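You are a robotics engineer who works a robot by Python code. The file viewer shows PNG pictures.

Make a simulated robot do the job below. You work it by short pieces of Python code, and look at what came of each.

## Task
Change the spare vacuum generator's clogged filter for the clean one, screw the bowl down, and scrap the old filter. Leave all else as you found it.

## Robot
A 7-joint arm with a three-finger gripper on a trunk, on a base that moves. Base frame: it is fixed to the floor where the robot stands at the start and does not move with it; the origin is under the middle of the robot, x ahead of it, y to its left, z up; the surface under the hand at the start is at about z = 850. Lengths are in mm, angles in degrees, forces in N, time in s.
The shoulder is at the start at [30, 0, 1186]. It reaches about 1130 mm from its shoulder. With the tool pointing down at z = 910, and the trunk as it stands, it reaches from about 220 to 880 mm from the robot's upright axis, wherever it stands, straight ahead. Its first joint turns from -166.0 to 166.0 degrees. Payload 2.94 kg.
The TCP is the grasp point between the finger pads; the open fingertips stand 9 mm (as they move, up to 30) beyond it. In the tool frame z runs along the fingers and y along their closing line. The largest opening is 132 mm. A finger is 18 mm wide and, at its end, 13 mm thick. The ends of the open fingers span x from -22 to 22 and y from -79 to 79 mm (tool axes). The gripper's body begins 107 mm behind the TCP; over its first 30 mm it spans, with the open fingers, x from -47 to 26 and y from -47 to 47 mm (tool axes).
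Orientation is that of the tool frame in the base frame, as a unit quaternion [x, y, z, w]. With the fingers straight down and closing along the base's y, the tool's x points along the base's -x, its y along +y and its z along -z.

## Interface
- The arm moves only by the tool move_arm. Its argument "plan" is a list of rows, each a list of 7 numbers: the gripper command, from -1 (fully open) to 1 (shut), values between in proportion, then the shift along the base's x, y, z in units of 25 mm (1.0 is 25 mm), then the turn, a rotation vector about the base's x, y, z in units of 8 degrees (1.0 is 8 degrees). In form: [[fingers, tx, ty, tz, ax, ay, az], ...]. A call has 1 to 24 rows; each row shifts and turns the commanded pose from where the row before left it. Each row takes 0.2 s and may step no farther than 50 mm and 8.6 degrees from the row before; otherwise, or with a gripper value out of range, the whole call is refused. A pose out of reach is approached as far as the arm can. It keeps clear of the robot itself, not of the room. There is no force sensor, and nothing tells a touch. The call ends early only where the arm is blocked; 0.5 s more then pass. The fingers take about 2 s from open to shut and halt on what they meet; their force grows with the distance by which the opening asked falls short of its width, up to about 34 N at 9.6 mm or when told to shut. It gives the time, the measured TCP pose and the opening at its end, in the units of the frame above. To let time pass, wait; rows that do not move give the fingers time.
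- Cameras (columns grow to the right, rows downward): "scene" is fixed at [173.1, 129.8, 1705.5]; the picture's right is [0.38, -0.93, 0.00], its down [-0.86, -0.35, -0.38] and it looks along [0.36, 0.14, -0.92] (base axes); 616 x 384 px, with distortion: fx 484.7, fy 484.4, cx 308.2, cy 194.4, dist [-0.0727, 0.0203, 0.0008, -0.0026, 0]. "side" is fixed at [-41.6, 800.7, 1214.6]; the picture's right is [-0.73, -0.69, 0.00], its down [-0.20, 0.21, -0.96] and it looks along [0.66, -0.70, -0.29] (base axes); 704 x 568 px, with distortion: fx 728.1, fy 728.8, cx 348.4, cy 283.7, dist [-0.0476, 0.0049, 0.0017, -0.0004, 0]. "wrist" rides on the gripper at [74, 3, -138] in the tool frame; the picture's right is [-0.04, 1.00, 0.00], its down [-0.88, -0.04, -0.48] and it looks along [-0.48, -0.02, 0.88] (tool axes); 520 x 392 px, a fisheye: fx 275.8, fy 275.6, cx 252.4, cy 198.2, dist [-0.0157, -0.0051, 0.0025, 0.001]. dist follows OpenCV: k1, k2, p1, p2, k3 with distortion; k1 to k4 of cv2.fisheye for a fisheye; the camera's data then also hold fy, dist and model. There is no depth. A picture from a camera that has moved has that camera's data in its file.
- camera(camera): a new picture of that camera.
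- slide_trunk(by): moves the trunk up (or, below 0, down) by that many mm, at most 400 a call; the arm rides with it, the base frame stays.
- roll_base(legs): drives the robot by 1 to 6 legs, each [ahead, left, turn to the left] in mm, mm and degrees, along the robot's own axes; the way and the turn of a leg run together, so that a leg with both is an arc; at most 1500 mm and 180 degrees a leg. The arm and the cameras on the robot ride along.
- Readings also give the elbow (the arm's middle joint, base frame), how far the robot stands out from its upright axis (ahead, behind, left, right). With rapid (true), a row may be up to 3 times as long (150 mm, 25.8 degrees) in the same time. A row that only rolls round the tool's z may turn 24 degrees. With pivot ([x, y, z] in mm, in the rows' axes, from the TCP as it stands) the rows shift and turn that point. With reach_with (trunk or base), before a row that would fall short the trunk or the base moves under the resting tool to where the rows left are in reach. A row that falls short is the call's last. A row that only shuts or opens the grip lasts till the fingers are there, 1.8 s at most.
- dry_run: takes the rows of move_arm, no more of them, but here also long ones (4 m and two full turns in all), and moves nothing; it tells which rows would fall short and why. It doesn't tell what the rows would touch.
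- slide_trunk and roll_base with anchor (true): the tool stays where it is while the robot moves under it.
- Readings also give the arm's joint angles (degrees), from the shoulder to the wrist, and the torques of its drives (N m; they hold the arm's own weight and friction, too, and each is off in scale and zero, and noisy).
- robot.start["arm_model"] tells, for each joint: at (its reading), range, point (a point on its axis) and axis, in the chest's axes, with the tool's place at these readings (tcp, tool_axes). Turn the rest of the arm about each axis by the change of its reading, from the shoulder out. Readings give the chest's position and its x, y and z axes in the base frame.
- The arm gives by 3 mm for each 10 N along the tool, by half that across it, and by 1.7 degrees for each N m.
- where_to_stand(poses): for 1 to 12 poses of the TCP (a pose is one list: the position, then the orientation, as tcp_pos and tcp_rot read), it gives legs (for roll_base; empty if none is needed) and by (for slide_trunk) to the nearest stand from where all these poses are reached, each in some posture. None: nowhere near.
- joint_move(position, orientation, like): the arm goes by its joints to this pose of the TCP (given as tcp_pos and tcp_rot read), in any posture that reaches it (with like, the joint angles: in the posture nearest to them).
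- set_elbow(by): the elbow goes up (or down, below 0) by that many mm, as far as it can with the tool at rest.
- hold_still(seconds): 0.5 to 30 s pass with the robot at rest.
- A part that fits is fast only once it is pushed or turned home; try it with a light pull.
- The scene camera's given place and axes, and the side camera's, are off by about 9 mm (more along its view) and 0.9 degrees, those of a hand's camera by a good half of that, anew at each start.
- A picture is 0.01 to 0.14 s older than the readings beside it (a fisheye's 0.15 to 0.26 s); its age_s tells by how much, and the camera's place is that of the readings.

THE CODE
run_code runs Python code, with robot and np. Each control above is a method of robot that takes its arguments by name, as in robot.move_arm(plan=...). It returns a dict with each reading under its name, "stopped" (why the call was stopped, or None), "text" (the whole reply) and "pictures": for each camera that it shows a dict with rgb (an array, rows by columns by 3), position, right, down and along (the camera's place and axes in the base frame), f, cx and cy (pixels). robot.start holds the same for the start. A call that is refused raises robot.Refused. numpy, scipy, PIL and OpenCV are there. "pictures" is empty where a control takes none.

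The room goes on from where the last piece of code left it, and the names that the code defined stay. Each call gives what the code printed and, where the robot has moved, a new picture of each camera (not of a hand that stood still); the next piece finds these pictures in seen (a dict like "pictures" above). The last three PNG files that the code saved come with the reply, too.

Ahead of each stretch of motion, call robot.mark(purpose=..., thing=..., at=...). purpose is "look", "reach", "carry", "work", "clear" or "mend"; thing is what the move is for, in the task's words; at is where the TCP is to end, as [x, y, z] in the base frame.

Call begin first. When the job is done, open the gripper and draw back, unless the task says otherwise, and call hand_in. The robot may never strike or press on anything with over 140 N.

Request:
begin()

```text
The code runs in /workdir/runs/start0.
t: 0.0
tcp_pos: [545.1, 74.8, 1088.5]
tcp_rot: [0.0, 1.0, -0.001, -0.001]
grip_width: 131.9
joint angles: [-8.2, 6.3, 22.2, 100.1, 0.0, 51.1, 8.2]
joint torques: [-0.17, -19.67, -17.59, -12.7, -0.06, -0.19, 0.0]
elbow: [197.6, 24.8, 1582.4]
trunk travel left (down, up): [-250.0, 290.0]
robot x, y, heading: [1.4, 3.5, 0.1]
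stands out: [603.0, 270.0, 285.0, 270.0]
chest position: [4.7, 1.7, 1185.8]
chest axes: [[1.0, 0.0, -0.0041], [0.0, 1.0, -0.0015], [0.0041, 0.0015, 1.0]]
at 0 s; pictures: scene, wrist, side
```

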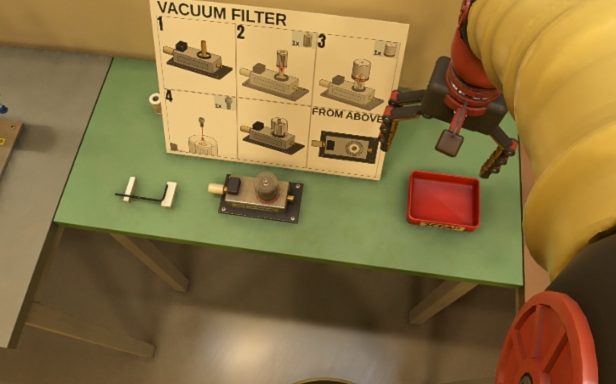

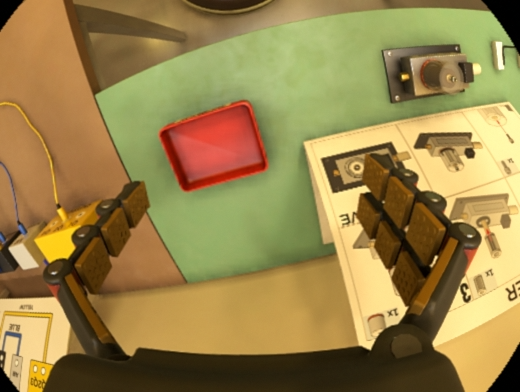

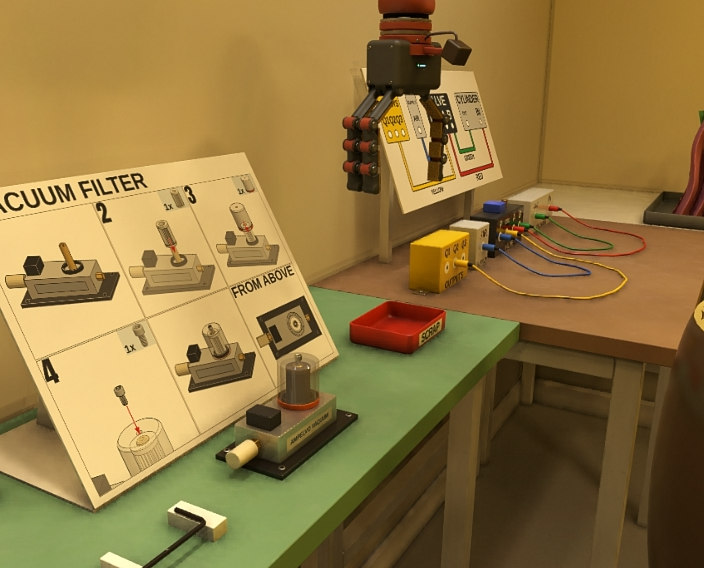

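```python
import cv2, numpy as np, json
from PIL import Image
print(robot.start.keys())
print(robot.start['arm_model'])
P=robot.start['pictures']
for k,v in P.items():
    print(k,{a:(b if a!='rgb' else b.shape) for a,b in v.items()})
def crop(p,box,s,name):
    im=p['rgb'] if isinstance(p,dict) else p
    x0,y0,x1,y1=box
    c=im[y0:y1,x0:x1]
    c=cv2.resize(c,None,fx=s,fy=s,interpolation=cv2.INTER_CUBIC)
    Image.fromarray(c).save(name)
crop(P['scene'],(100,0,420,240),4,'a.png')
crop(P['side'],(0,140,380,568),3,'b.png')
crop(P['wrist'],(290,20,520,350),4,'c.png')
```

```text
dict_keys(['stopped', 'text', 't', 'tcp_pos', 'tcp_rot', 'grip_width', 'joint angles', 'joint torques', 'elbow', 'trunk travel left (down, up)', 'robot x, y, heading', 'stands out', 'chest position', 'chest axes', 'pictures', 'arm_model'])
{'at': [-8.22, 6.33, 22.2, 100.15, 0.0, 51.14, 8.22], 'range': [[-164.0, 164.0], [-84.0, 118.0], [-26.0, 95.0], [2.0, 147.0], [-164.0, 164.0], [-115.0, 115.0], [-172.0, 172.0]], 'point': [[25.9, -1.5, -176.8], [25.2, -1.8, 1.2], [48.7, 1.4, 223.5], [189.8, 21.7, 400.7], [317.8, 40.2, 351.1], [535.4, 71.8, 176.6], [535.9, 72.0, 106.6]], 'axis': [[0.0041, 0.0015, -1.0], [-0.143, 0.9897, 0.0009], [-0.143, 0.9897, 0.0009], [-0.143, 0.9897, 0.0009], [0.7751, 0.1126, -0.6217], [-0.143, 0.9897, 0.0009], [0.0071, 0.0019, -1.0]], 'slides': [False, False, False, False, False, False, False], 'tcp': [537.3, 72.3, -91.4], 'tool_axes': [[-1.0, -0.0001, -0.0071], [-0.0001, 1.0, 0.0019], [0.0071, 0.0019, -1.0]]}
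scene {'position': array([ 173.1,  129.8, 1705.5]), 'right': array([ 0.376 , -0.9266,  0.    ]), 'down': array([-0.8554, -0.3471, -0.3845]), 'along': array([ 0.3563,  0.1446, -0.9231]), 'f': 484.7, 'cx': 308.2, 'cy': 194.4, 'fy': 484.4, 'dist': array([-0.0727,  0.0203,  0.0008, -0.0026,  0.    ]), 'model': 'radial', 'age_s': 0.018, 'rgb': (384, 616, 3)}
wrist {'position': array([ 472.9,   79.4, 1225.8]), 'right': array([ 4.280e-02,  9.991e-01, -6.000e-04]), 'down': array([ 0.8791, -0.0374,  0.4752]), 'along': array([ 0.4748, -0.021 , -0.8799]), 'f': 275.8, 'cx': 252.4, 'cy': 198.2, 'fy': 275.6, 'dist': array([-0.0157, -0.0051,  0.0025,  0.001 ]), 'model': 'fisheye', 'age_s': 0.192, 'rgb': (392, 520, 3)}
side {'position': array([ -41.6,  800.7, 1214.6]), 'right': array([-0.7264, -0.6873,  0.    ]), 'down': array([-0.197 ,  0.2083, -0.958 ]), 'along': array([ 0.6584, -0.6959, -0.2867]), 'f': 728.1, 'cx': 348.4, 'cy': 283.7, 'fy': 728.8, 'dist': array([-0.0476,  0.0049,  0.0017, -0.0004,  0.    ]), 'model': 'radial', 'age_s': 0.042, 'rgb': (568, 704, 3)}
at 0 s; pictures: a.png, b.png, c.png
```

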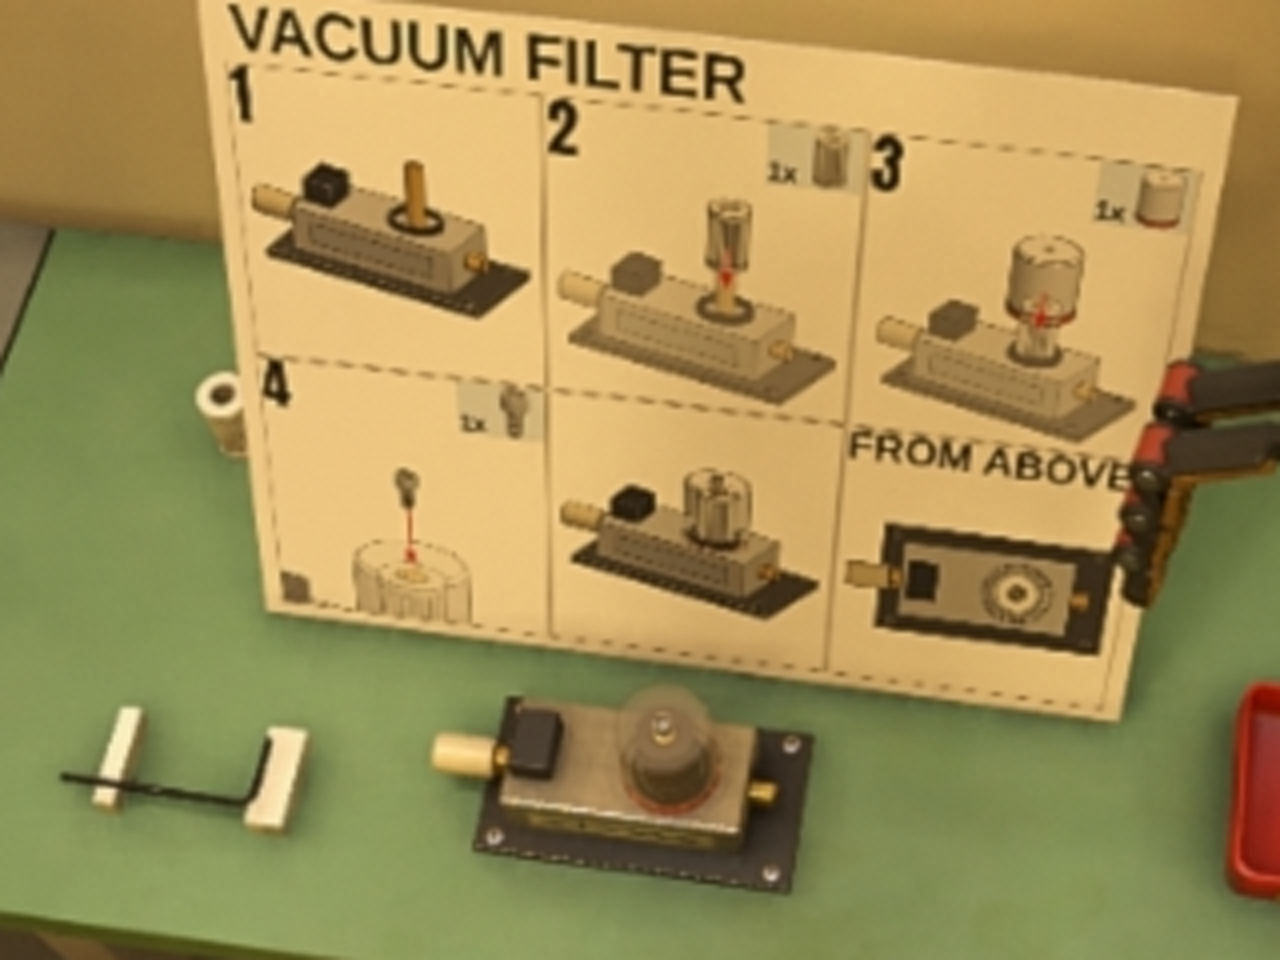

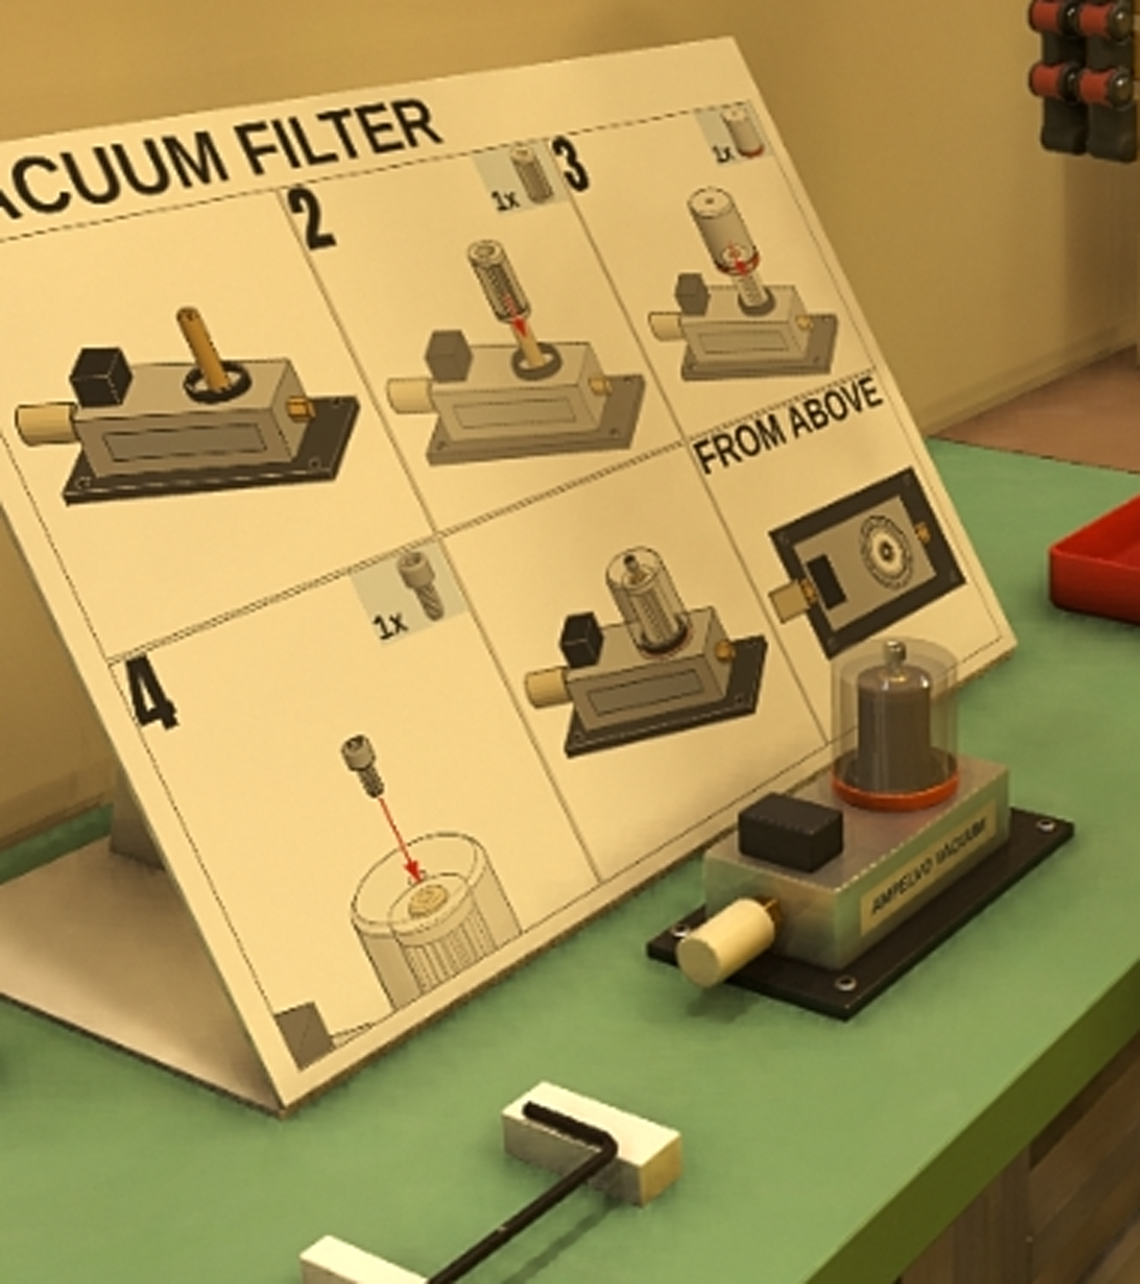

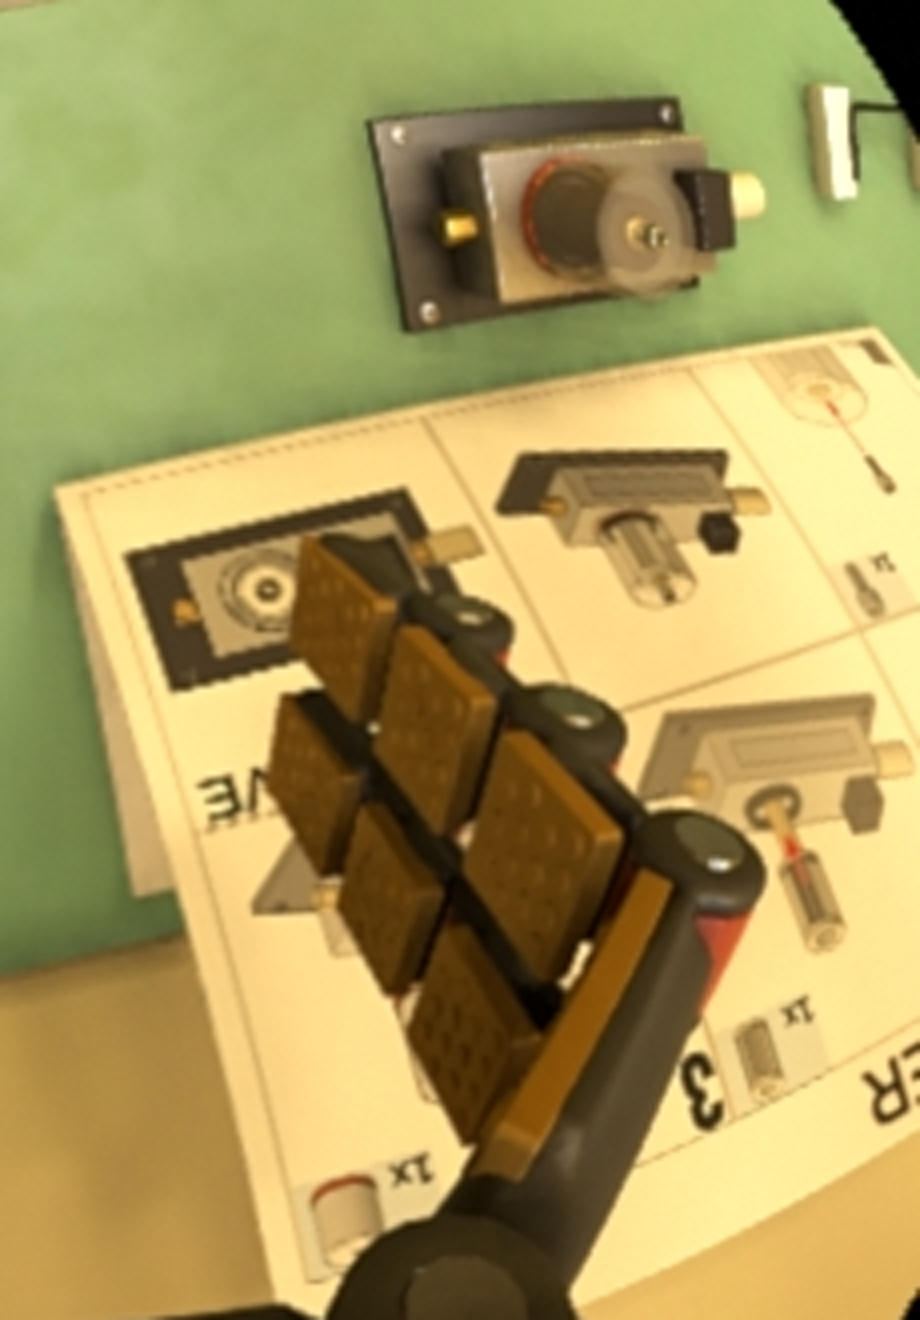

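```python
from scipy.spatial.transform import Rotation as Rot
from scipy.optimize import least_squares
np.set_printoptions(precision=2,suppress=True,linewidth=160)
def Kof(p): return np.array([[p['f'],0,p['cx']],[0,p['fy'],p['cy']],[0,0,1.]])
def Rof(p):
    R=np.array([p['right'],p['down'],p['along']],float).T
    u,s,vt=np.linalg.svd(R); return u@vt
def rayc(p,uv):
    uv=np.array(uv,float).reshape(-1,1,2)
    if p['model']=='fisheye': n=cv2.fisheye.undistortPoints(uv,Kof(p),np.array(p['dist'],float))
    else: n=cv2.undistortPoints(uv,Kof(p),np.array(p['dist'],float))
    n=n.reshape(-1,2); d=np.c_[n,np.ones(len(n))]
    return d/np.linalg.norm(d,axis=1,keepdims=True)
def ray(p,uv):
    d=rayc(p,uv)@Rof(p).T
    return np.array(p['position'],float),(d[0] if len(d)==1 else d)
def projc(p,Xc):
    Xc=np.array(Xc,float).reshape(-1,1,3)
    if p['model']=='fisheye': uv,_=cv2.fisheye.projectPoints(Xc,np.zeros(3),np.zeros(3),Kof(p),np.array(p['dist'],float))
    else: uv,_=cv2.projectPoints(Xc,np.zeros(3),np.zeros(3),Kof(p),np.array(p['dist'],float))
    return uv.reshape(-1,2)
def proj(p,X):
    X=np.array(X,float).reshape(-1,3)
    uv=projc(p,(X-p['position'])@Rof(p))
    return uv[0] if len(uv)==1 else uv
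def onz(p,uv,z):
    o,d=ray(p,uv); 
    if d.ndim==1: return o+d*(z-o[2])/d[2]
    return o+d*((z-o[2])/d[:,2])[:,None]
def tri(obs):
    A=np.zeros((3,3));b=np.zeros(3);rs=[]
    for p,uv in obs:
        o,d=ray(p,uv);M=np.eye(3)-np.outer(d,d);A+=M;b+=M@o;rs.append((o,M))
    X=np.linalg.solve(A,b)
    return X,[round(float(np.linalg.norm(M@(X-o))),2) for o,M in rs]
def zoom(p,box,s,name,pts=None,grid=10,gain=1.0,gamma=1.0):
    im=p['rgb'] if isinstance(p,dict) else p
    x0,y0,x1,y1=[int(v) for v in box]
    x0=max(x0,0);y0=max(y0,0);x1=min(x1,im.shape[1]);y1=min(y1,im.shape[0])
    c=im[y0:y1,x0:x1]
    c=cv2.resize(c,None,fx=s,fy=s,interpolation=cv2.INTER_CUBIC)
    c=np.clip(255*((c/255.)*gain)**gamma,0,255).astype(np.uint8).copy()
    if grid:
        for x in range((x0//grid+1)*grid,x1,grid):
            X=int((x-x0+.5)*s); cv2.line(c,(X,0),(X,10),(0,255,255),1); cv2.putText(c,str(x),(X-12,22),0,.4,(0,255,255),1)
            cv2.line(c,(X,c.shape[0]-10),(X,c.shape[0]),(0,255,255),1)
        for y in range((y0//grid+1)*grid,y1,grid):
            Y=int((y-y0+.5)*s); cv2.line(c,(0,Y),(10,Y),(0,255,255),1); cv2.putText(c,str(y),(12,Y+4),0,.4,(0,255,255),1)
            cv2.line(c,(c.shape[1]-10,Y),(c.shape[1],Y),(0,255,255),1)
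    if pts is not None:
        for u,v in np.array(pts).reshape(-1,2):
            cv2.circle(c,(int(round((u-x0+.5)*s)),int(round((v-y0+.5)*s))),2,(0,0,255),-1)
    if name: Image.fromarray(c).save(name)
    return c
P0=P
zoom(P['scene'],(105,160,315,235),7,'a.png')
zoom(P['side'],(205,340,370,490),8,'b.png')
zoom(P['wrist'],(375,25,520,115),9,'c.png')
```

```text
at 0 s; pictures: a.png, b.png, c.png
```

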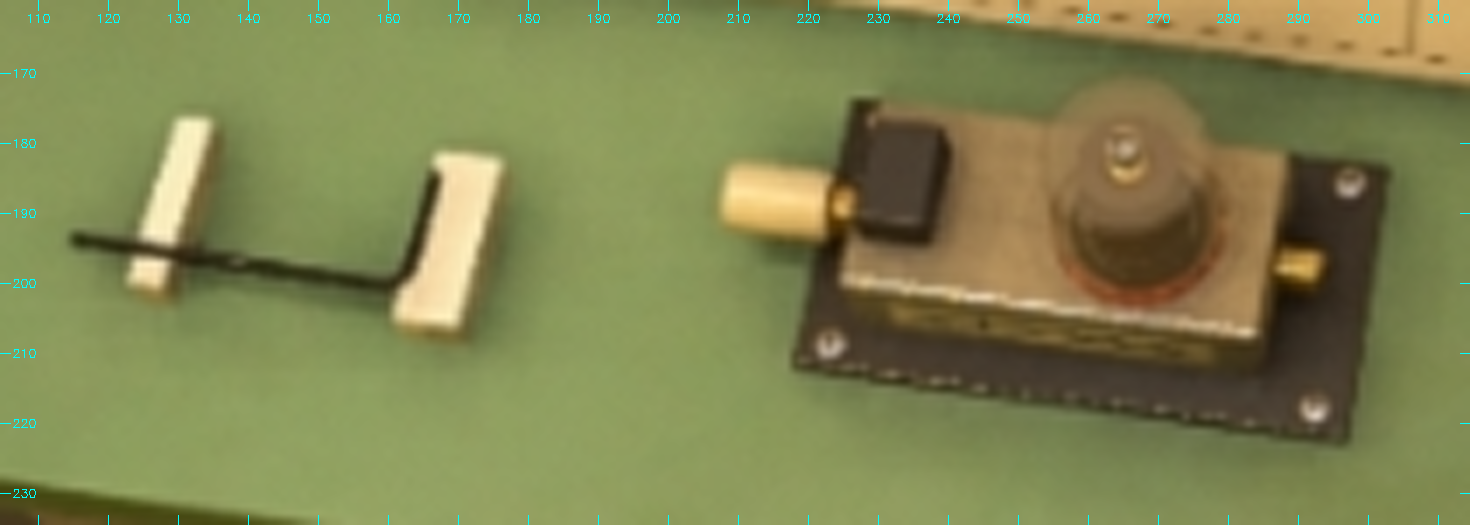

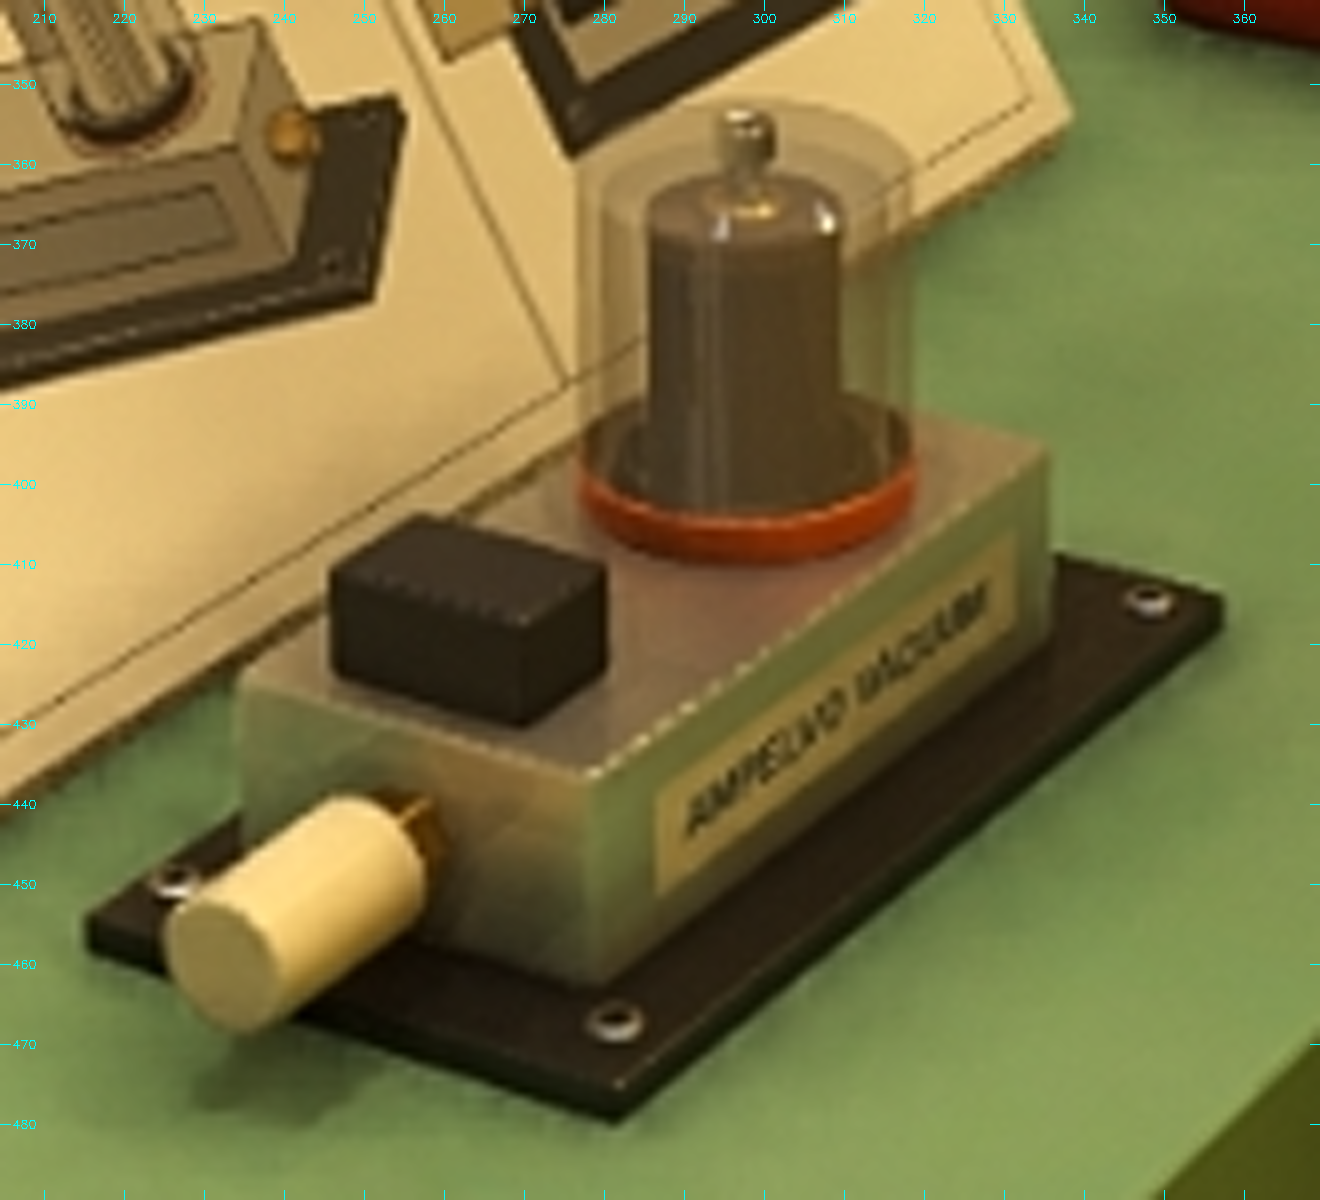

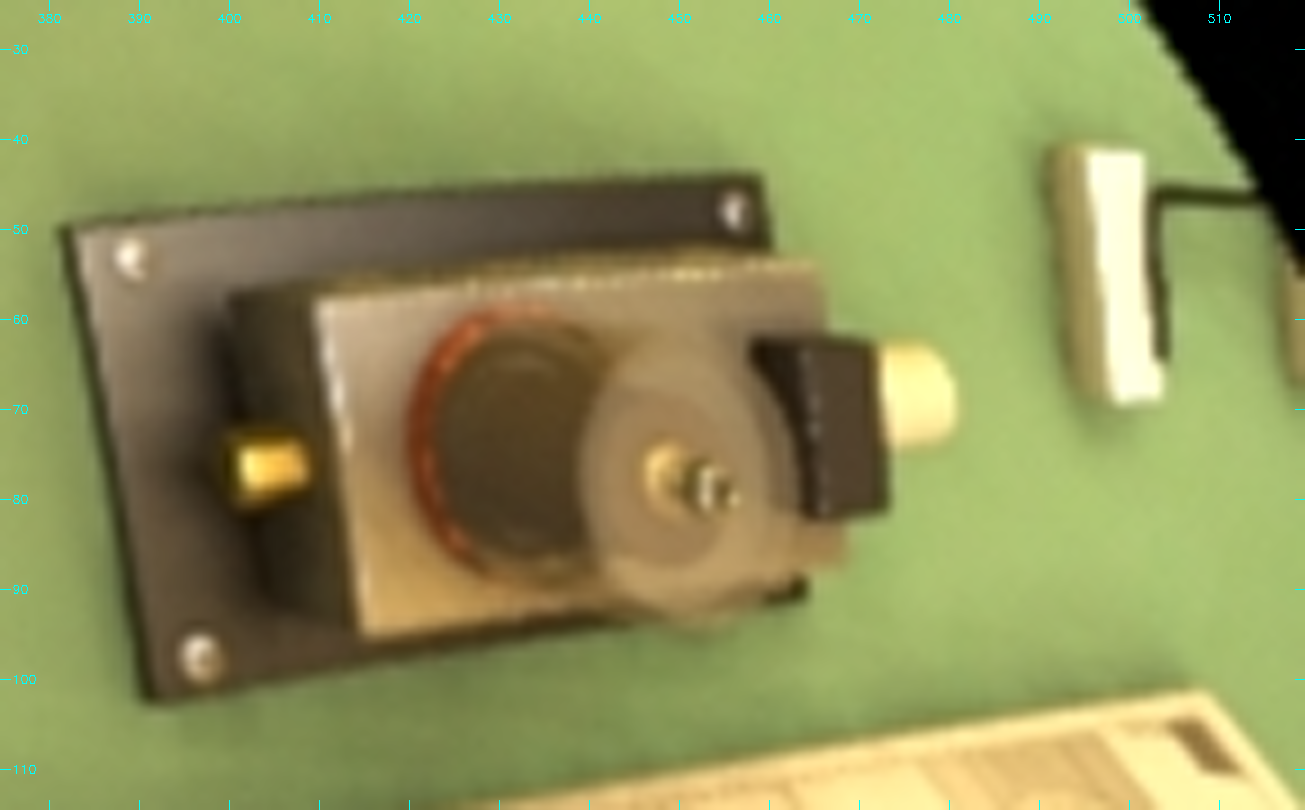

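```python
def px(box,s,X,Y): return (box[0]+X/s-.5, box[1]+Y/s-.5)
A=lambda X,Y:px((105,160),7,X,Y); B=lambda X,Y:px((205,340),8,X,Y); C=lambda X,Y:px((375,25),9,X,Y)
S,D,W=P['scene'],P['side'],P['wrist']
pts0={
'screwtop':dict(scene=A(1125,147),side=B(745,120),wrist=C(712,490)),
'b_fl':dict(scene=A(830,344),side=B(615,1018),wrist=C(737,211)),
'b_fr':dict(scene=A(1315,409),side=B(1150,598),wrist=C(133,258)),
'b_br':dict(scene=A(1350,183),wrist=C(201,658)),
'body_fl':dict(scene=A(842,281),side=B(592,772),wrist=C(820,262)),
'body_fr':dict(scene=A(1257,333),side=B(1048,443),wrist=C(317,303)),
'pl_fl':dict(scene=A(792,365),side=B(620,1090),wrist=C(760,175)),
'pl_fr':dict(scene=A(1349,441),side=B(1224,597),wrist=C(68,228)),
'card_br':dict(scene=px((100,0),4,1119,719),side=B(1073,110),wrist=px((290,20),4,55,487)),
'card_bl':dict(scene=px((100,0),4,267,611),side=px((0,140),3,283,1108),wrist=C(1207,692)),
'card_tr':dict(scene=px((100,0),4,1237,97),side=px((0,140),3,733,37)),
}
for k,v in pts0.items():
    print(k,*tri([(P[c],uv) for c,uv in v.items()]), tri([(P[c],uv) for c,uv in v.items() if c!='wrist'])[0] if 'side' in v else '')
zoom(P['side'],(90,485,240,568),9,'a.png')
zoom(P['scene'],(100,50,200,160),10,'b.png')
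zoom(P['scene'],(395,160,495,240),10,'c.png')
```

```text
screwtop [471.07 332.31 930.8 ] [2.87, 1.75, 1.19] [470.2  332.3  931.02]
b_fl [418.15 402.98 852.7 ] [3.42, 2.76, 0.73] [417.54 402.99 853.04]
b_fr [450.87 275.29 848.99] [3.05, 3.78, 0.73] [451.24 275.44 848.96]
b_br [515.38 291.75 845.85] [1.52, 1.52] 
body_fl [426.74 398.85 880.67] [2.87, 1.93, 0.94] [426.29 398.65 880.61]
body_fr [454.64 292.81 877.62] [2.5, 2.47, 0.46] [455.11 292.48 877.1 ]
pl_fl [409.39 410.57 850.33] [3.33, 2.34, 1.03] [408.7  410.46 850.58]
pl_fr [447.09 264.17 846.37] [3.56, 3.96, 0.46] [447.5  264.1  846.12]
card_br [589.09 148.85 844.75] [1.83, 3.21, 1.4] [589.53 149.34 845.03]
card_bl [484.06 560.65 853.26] [3.79, 0.9, 2.95] [481.92 560.32 853.62]
card_tr [ 736.42  184.48 1106.05] [1.91, 1.91] [ 736.42  184.48 1106.05]
at 0 s; pictures: a.png, b.png, c.png
```

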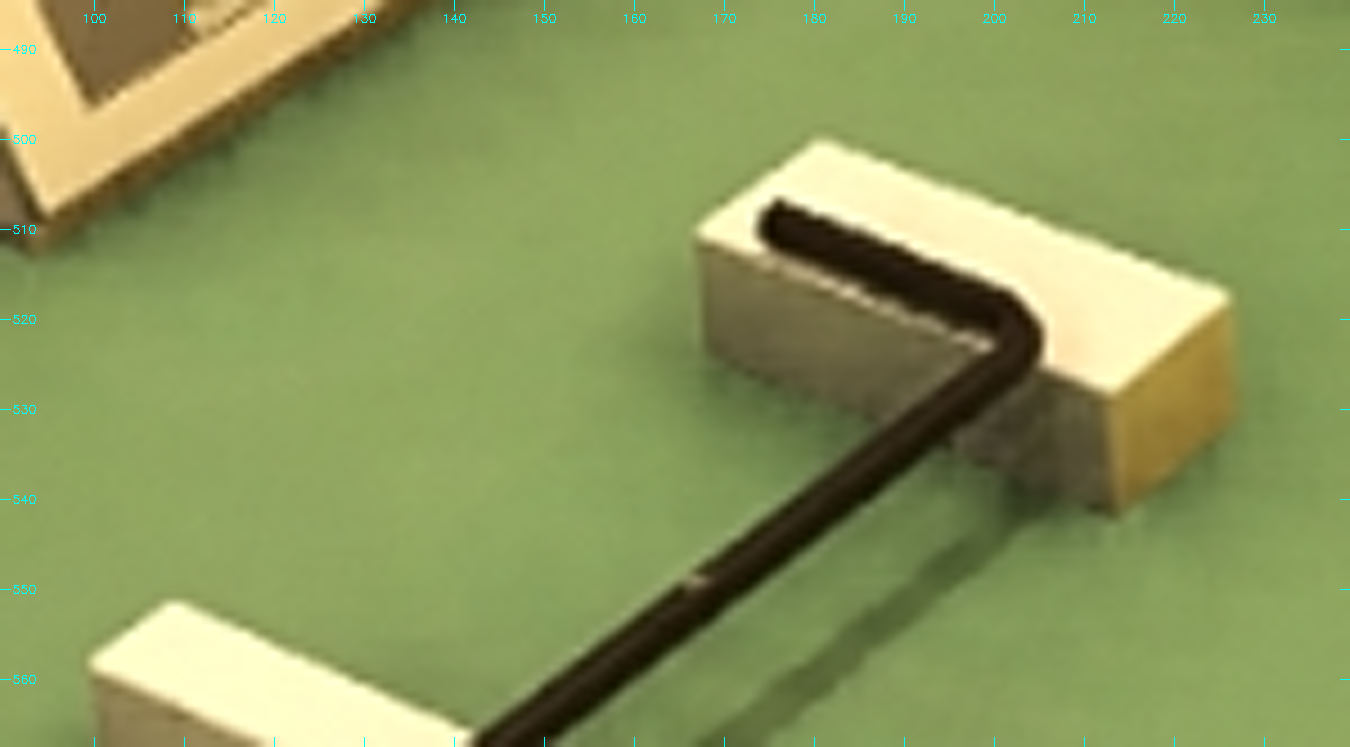

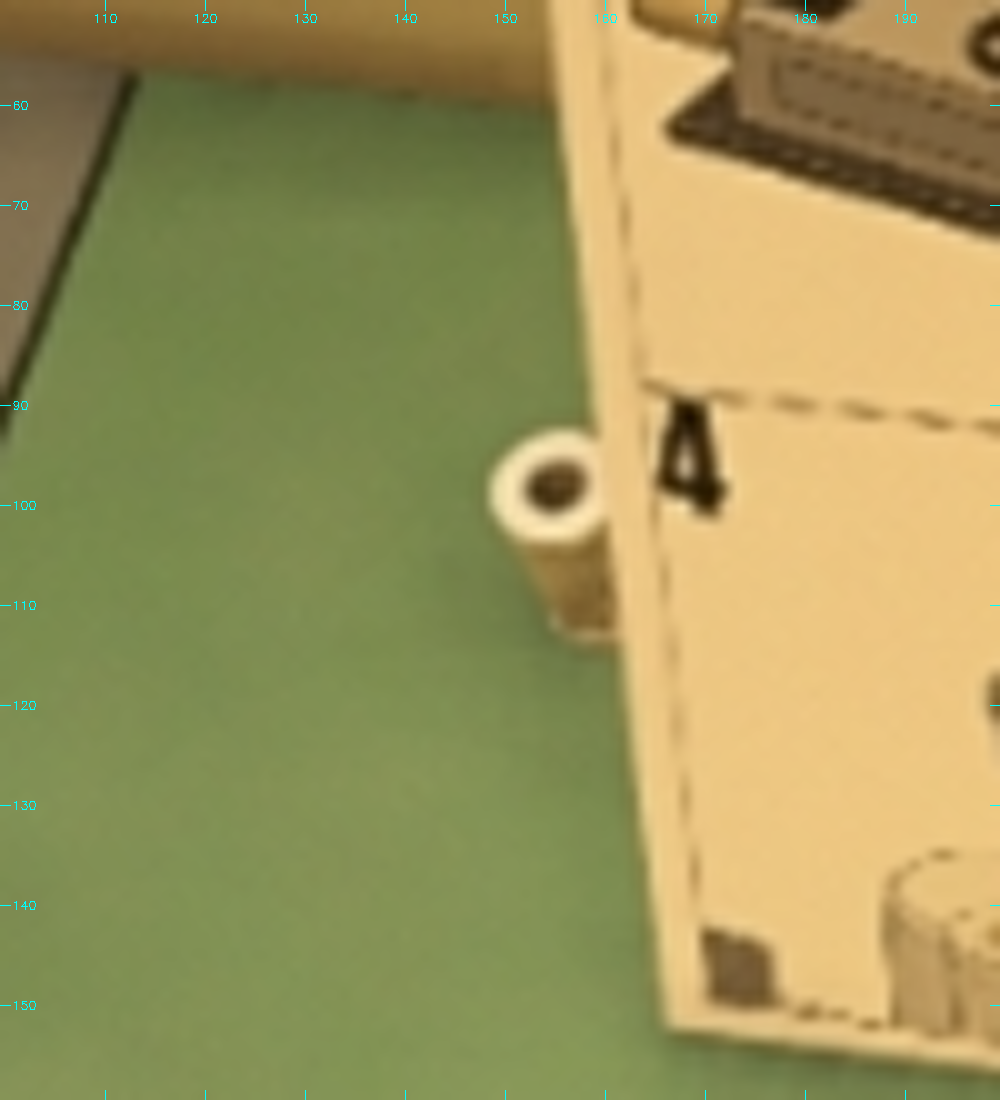

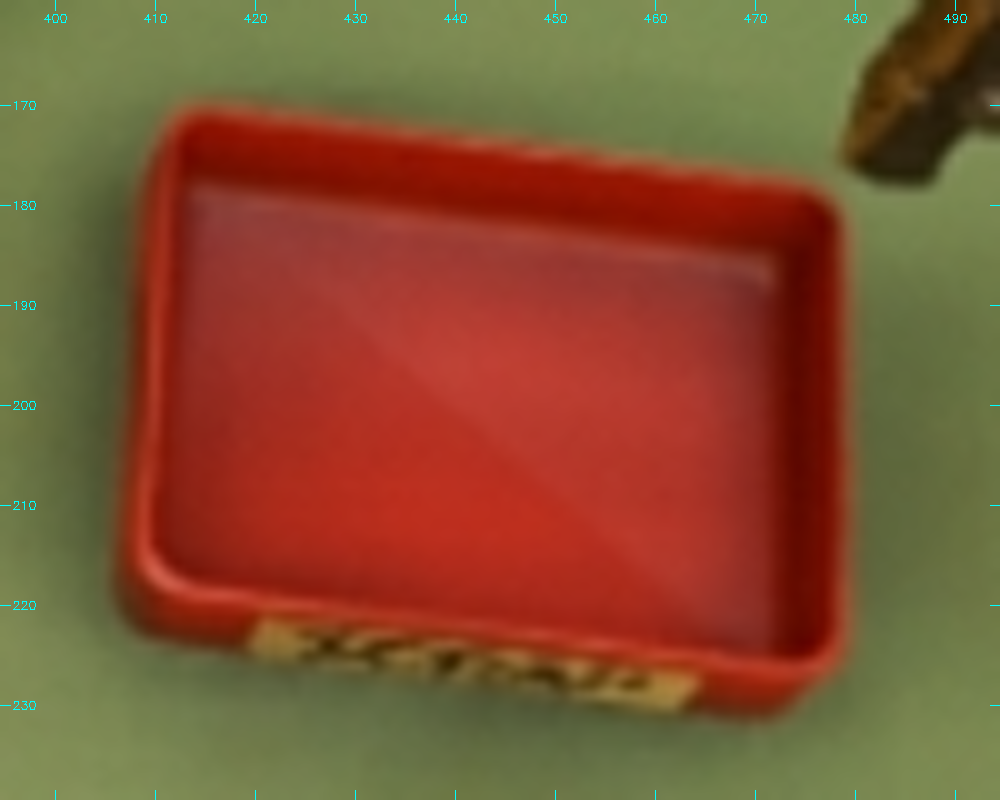

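```python
Bk=lambda X,Y:px((90,485),9,X,Y)
pk={
'r1_br':dict(scene=A(503,157),side=Bk(820,138)),
'r1_bl':dict(scene=A(435,153),side=Bk(696,233)),
'r1_fl':dict(scene=A(391,321),side=Bk(1111,394)),
'r1_fr':dict(scene=A(463,327),side=Bk(1232,294)),
'r2_br':dict(scene=A(214,119),side=Bk(174,599)),
'r2_bl':dict(scene=A(176,117),side=Bk(88,662)),
'k_short':dict(scene=A(436,171),side=Bk(768,218)),
'k_mark':dict(scene=A(239,262),side=Bk(693,582)),
}
for k,v in pk.items(): print(k,*tri([(P[c],uv) for c,uv in v.items()]))
for k,uv in dict(tip=A(70,238),bend=A(400,287),sh=A(436,171)).items(): print(k,onz(S,uv,868))
print('rest h',onz(D,Bk(1111,394),866), np.linalg.norm(proj(D,onz(D,Bk(1111,394),866)-[0,0,12])-Bk(1111,394)),np.linalg.norm(np.subtract(Bk(1115,516),Bk(1111,394))))
for z in (890,895,900): print('filter top',onz(S,(155,97.7),z), proj(S,onz(S,(155,97.7),z)*[1,1,0]+[0,0,853]))
print('tray',onz(S,(443,198),875))
for uv in [(54,222),(300,258),(523,287),(113,57)]: print('edge',onz(S,uv,850))
zoom(P['side'],(330,0,480,205),6,'a.png',gamma=.7)
zoom(P['scene'],(370,20,530,190),6,'b.png',gamma=.7)
zoom(P['wrist'],(0,130,520,392),3,'c.png',grid=20,gamma=.7)
```

```text
r1_br [429.89 507.21 861.28] [2.14, 2.14]
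r1_bl [423.67 524.82 862.27] [2.22, 2.22]
r1_fl [376.1  512.57 861.85] [2.73, 2.73]
r1_fr [382.37 494.42 860.15] [2.77, 2.77]
r2_br [409.15 586.17 863.14] [1.88, 1.88]
r2_bl [405.51 595.91 864.04] [1.95, 1.95]
k_short [418.17 520.72 864.57] [2.0, 2.0]
k_mark [374.17 556.81 866.99] [2.56, 2.56]
tip [360.62 600.71 868.  ]
bend [381.91 510.27 868.  ]
sh [415.54 517.58 868.  ]
rest h [374.49 516.52 866.  ] 12.940273113874776 13.562839573037435
filter top [567.41 621.22 890.  ] [160.11 107.76]
filter top [565.  618.2 895. ] [160.81 109.14]
filter top [562.58 615.19 900.  ] [161.51 110.52]
tray [581.48  24.23 875.  ]
edge [269.72 688.99 850.  ]
edge [381.81 230.52 850.  ]
edge [ 481.61 -163.3   850.  ]
edge [646.33 785.91 850.  ]
at 0 s; pictures: a.png, b.png, c.png
```

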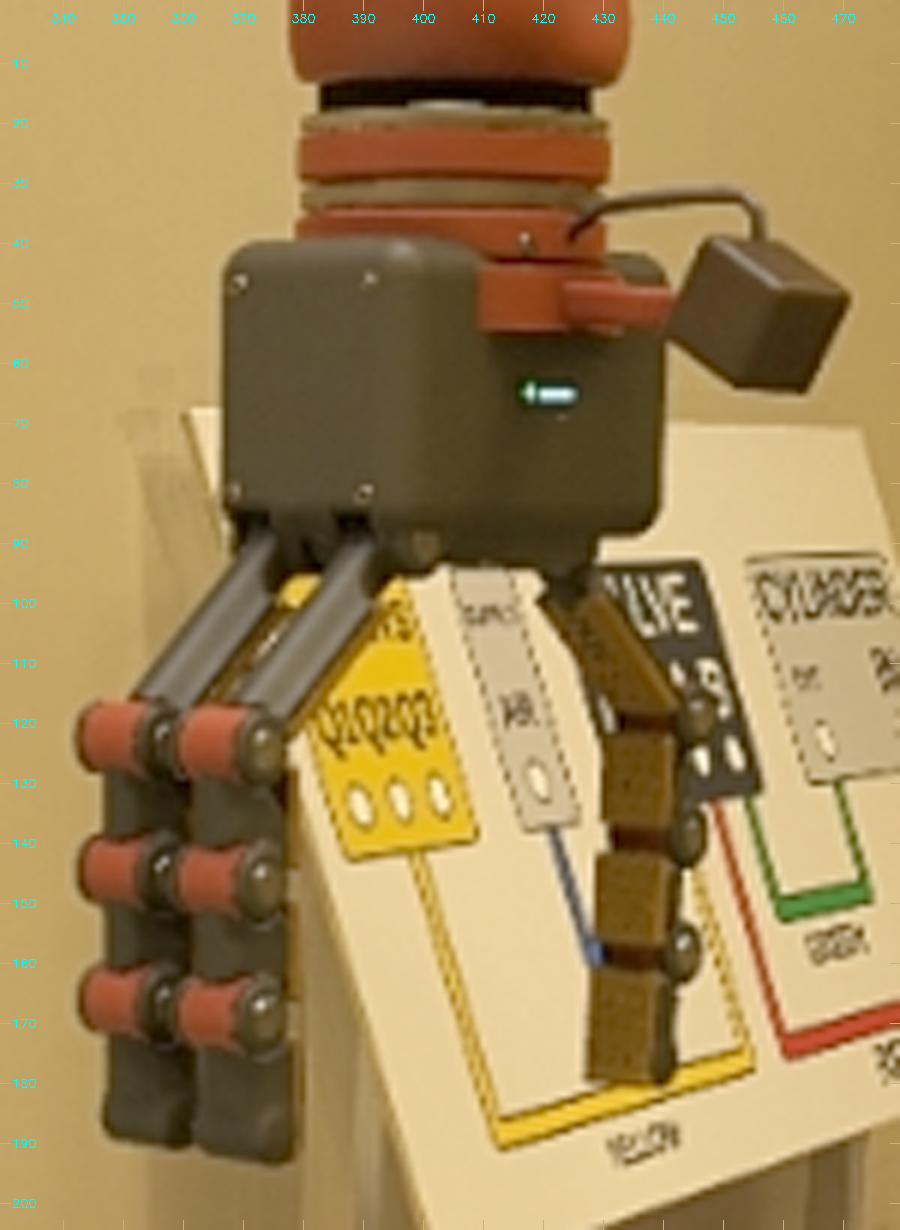

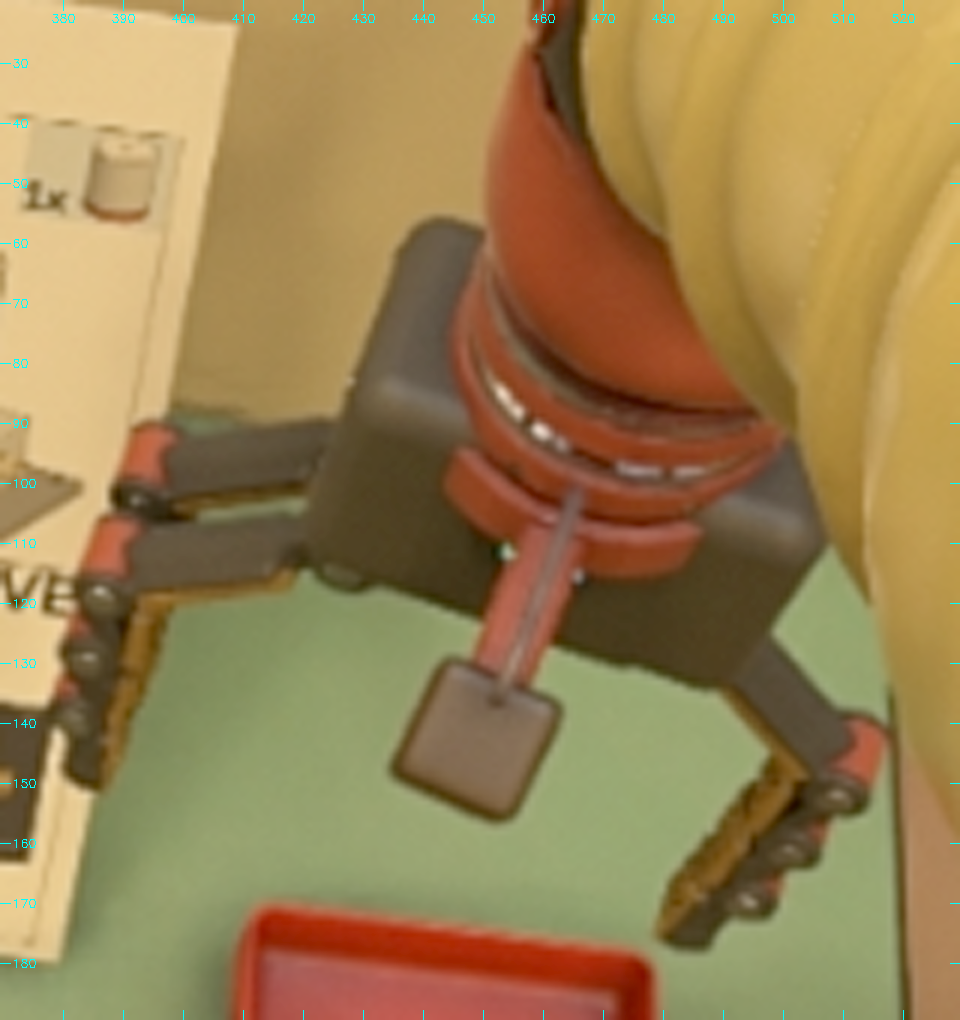

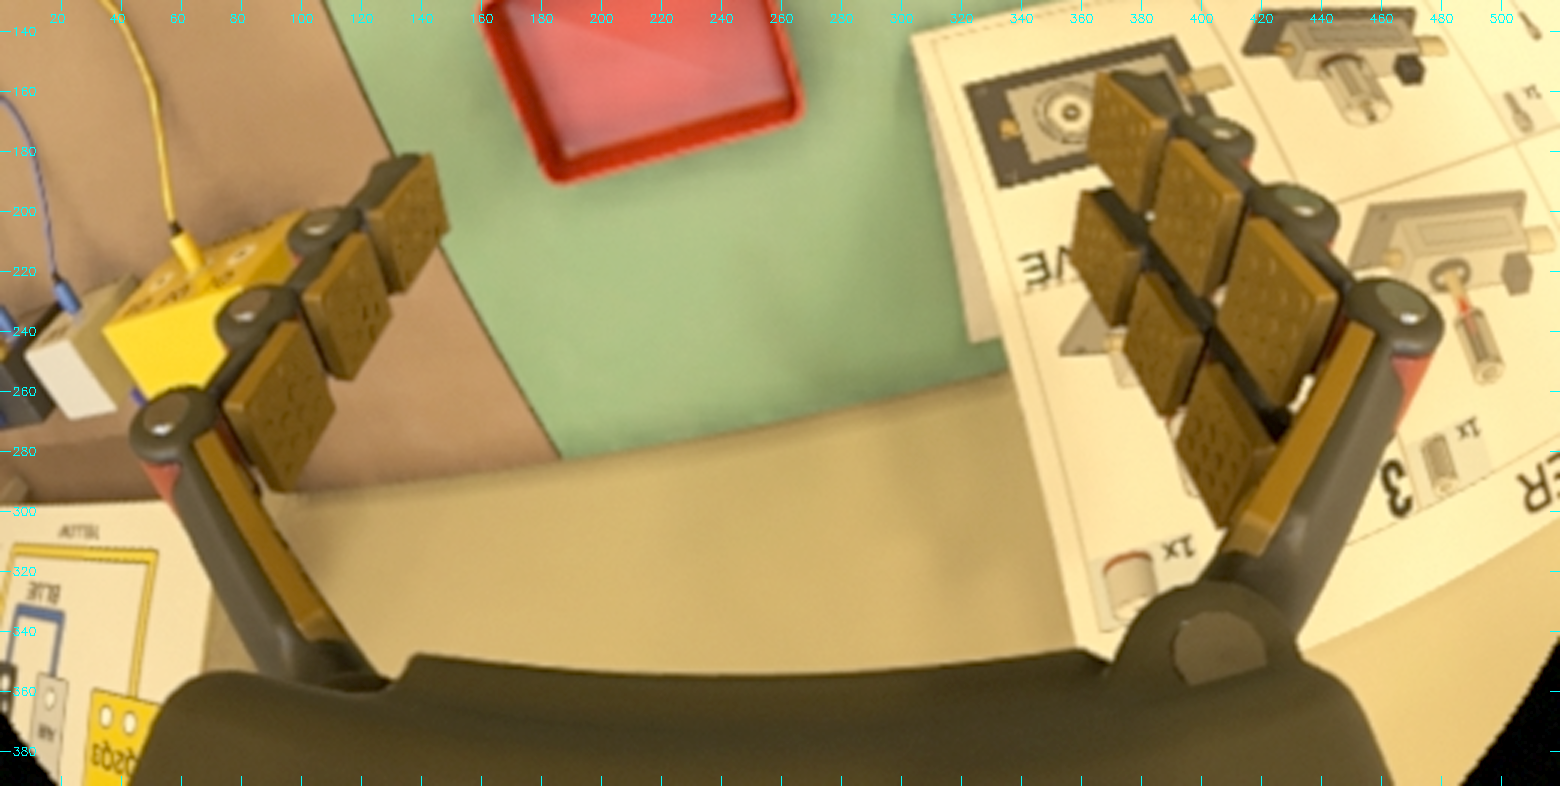

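```python
from scipy.spatial.transform import Slerp
ang0=np.radians(14.3)
V=np.array([np.cos(ang0),np.sin(ang0),0]); U=np.array([-np.sin(ang0),np.cos(ang0),0]); Z=np.array([0,0,1.])
G0=np.array([471.,332.3,0])
def gp(u,v,z): return G0+u*U+v*V+z*Z
def guv(X): X=np.array(X,float); return np.stack([(X-G0)@U,(X-G0)@V,X[...,2]],-1)
def Rz(a): return Rot.from_euler('z',a,degrees=True)
def Rxz(x,z):
    z=np.array(z,float);z/=np.linalg.norm(z);x=np.array(x,float);x=x-z*(x@z);x/=np.linalg.norm(x)
    return Rot.from_matrix(np.c_[x,np.cross(z,x),z])
def gcmd(w): return float(np.clip(1-w/66.,-1,1))
last=robot.start
cmd=dict(p=np.array(last['tcp_pos'],float),R=Rot.from_quat(last['tcp_rot']),g=-1.)
LOG=[]
def prof(n):
    # eased progress, 0..1, n steps
    if n<4: return np.arange(1,n+1)/n
    w=np.ones(n); k=min(2,n//3)
    for i in range(k): w[i]=w[-1-i]=(i+1)/(k+1)
    return np.cumsum(w)/w.sum()
def path(wps,vmax=35,wmax=8.2,start=None,smooth=True,nmin=1):
    """wps: list of (p,R,g); returns dense list of poses, one per row"""
    st=start or (cmd['p'],cmd['R'],cmd['g'])
    Ps=[np.array(st[0],float)]+[np.array(w[0],float) for w in wps]; Rs=[st[1]]+[w[1] for w in wps]; gs=[st[2]]+[w[2] for w in wps]
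    vm=np.broadcast_to(vmax,len(wps))
    cost=[max(np.linalg.norm(Ps[i+1]-Ps[i])/vm[i],np.degrees((Rs[i+1]*Rs[i].inv()).magnitude())/wmax,1e-3) for i in range(len(wps))]
    T=np.r_[0,np.cumsum(cost)]
    n=max(int(np.ceil(T[-1])),nmin)
    while True:
        s=prof(n) if smooth else np.arange(1,n+1)/n
        if np.max(np.diff(np.r_[0,s]))*T[-1]<=1.0001: break
        n+=1
    t=np.clip(s*T[-1],0,T[-1])
    sl=Slerp(T,Rot.concatenate(Rs))
    Pm=np.array(Ps)
    return [(np.array([np.interp(x,T,Pm[:,k]) for k in range(3)]),sl(x),float(np.interp(x,T,gs))) for x in t]
def rows_of(poses,start=None):
    p,R=(start or (cmd['p'],cmd['R']))[:2]; out=[]
    for q,Q,g in poses:
        out.append([float(g),*((q-p)/25).tolist(),*((Q*R.inv()).as_rotvec(degrees=True)/8).tolist()]); p,R=q,Q
    return out
def show(r):
    e=np.array(r['tcp_pos'])-cmd['p']; er=(Rot.from_quat(r['tcp_rot'])*cmd['R'].inv()).as_rotvec(degrees=True)
    print('t',r['t'],'pos',r['tcp_pos'],'err',e,'rot err',er,'w',r['grip_width'],'stopped',r['stopped'])
    print('  q',r['joint angles'],'tau',r['joint torques'],'chest',r['chest position'])
def run(poses,quiet=False,**kw):
    global last
    for i in range(0,len(poses),24):
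        ch=poses[i:i+24]
        r=robot.move_arm(plan=rows_of(ch),**kw); last=r
        cmd.update(p=ch[-1][0].copy(),R=ch[-1][1],g=ch[-1][2])
        LOG.append(dict(r={k:v for k,v in r.items() if k!='pictures'},cmd=dict(cmd)))
        if r['stopped']:
            print(r['text']); show(r); return r
    if not quiet: show(last)
    return last
def go(wps,**kw): return run(path(wps,**kw))
def dry(poses,start=None):
    r=robot.dry_run(plan=rows_of(poses)); print(r['text']); return r
SHOTS={}
def shot(name,cams=('wrist','side','scene'),n=4):
    d={}
    for c in cams:
        ims=[]
        for i in range(n):
            r=robot.camera(camera=c); p=dict(r['pictures'][c]); ims.append(p['rgb'].astype(float))
        p['f32']=np.mean(ims[1:] if n>1 else ims,0); p['rgb']=np.clip(p['f32']+.5,0,255).astype(np.uint8); d[c]=p
    d['r']={k:v for k,v in r.items() if k!='pictures'}; d['last']={k:v for k,v in last.items() if k!='pictures'}; d['cmd']=dict(cmd)
    SHOTS[name]=d; return d
s0=shot('s0')
print(s0['r'])
print(np.std(s0['side']['f32']-P['side']['rgb']),np.std(s0['wrist']['f32']-P['wrist']['rgb']))
Rv=Rxz(-U,-Z)
phi=np.radians(50)
Rk=Rxz(-U,np.sin(phi)*V-np.cos(phi)*Z)
print(guv([[381.9,510.3,868],[360.6,600.7,868],[415.5,517.6,868],[423.67,524.82,862],[409.15,586.17,863],[565,618,895],[484,560.6,853],[589,148.9,845],[426.7,398.9,880],[454.6,292.8,878],[381.8,230.5,850],[581,24,875]]))
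r=dry([(gp(70,-15,960),Rv,.8),(gp(245,-80,900),Rk,.8)])
print({k:v for k,v in r.items() if k!='text'})
```

```text
{'stopped': None, 'text': 'taken', 'taken': ''}
0.8968317160942232 2.3008043605834727
[[ 194.49  -42.37  868.  ]
 [ 287.35  -40.68  868.  ]
 [ 193.27   -8.01  868.  ]
 [ 198.25    1.69  862.  ]
 [ 261.28    2.77  863.  ]
 [ 253.63  161.66  895.  ]
 [ 218.02   68.99  853.  ]
 [-206.86   69.04  845.  ]
 [  75.48  -26.48  880.  ]
 [ -34.23  -25.65  878.  ]
 [ -76.61 -111.58  850.  ]
 [-325.92   30.44  875.  ]]
every row is in reach
{'stopped': None, 'every row is in reach': '', 'pictures': {}}
at 0 s; pictures: scene, wrist, side
```

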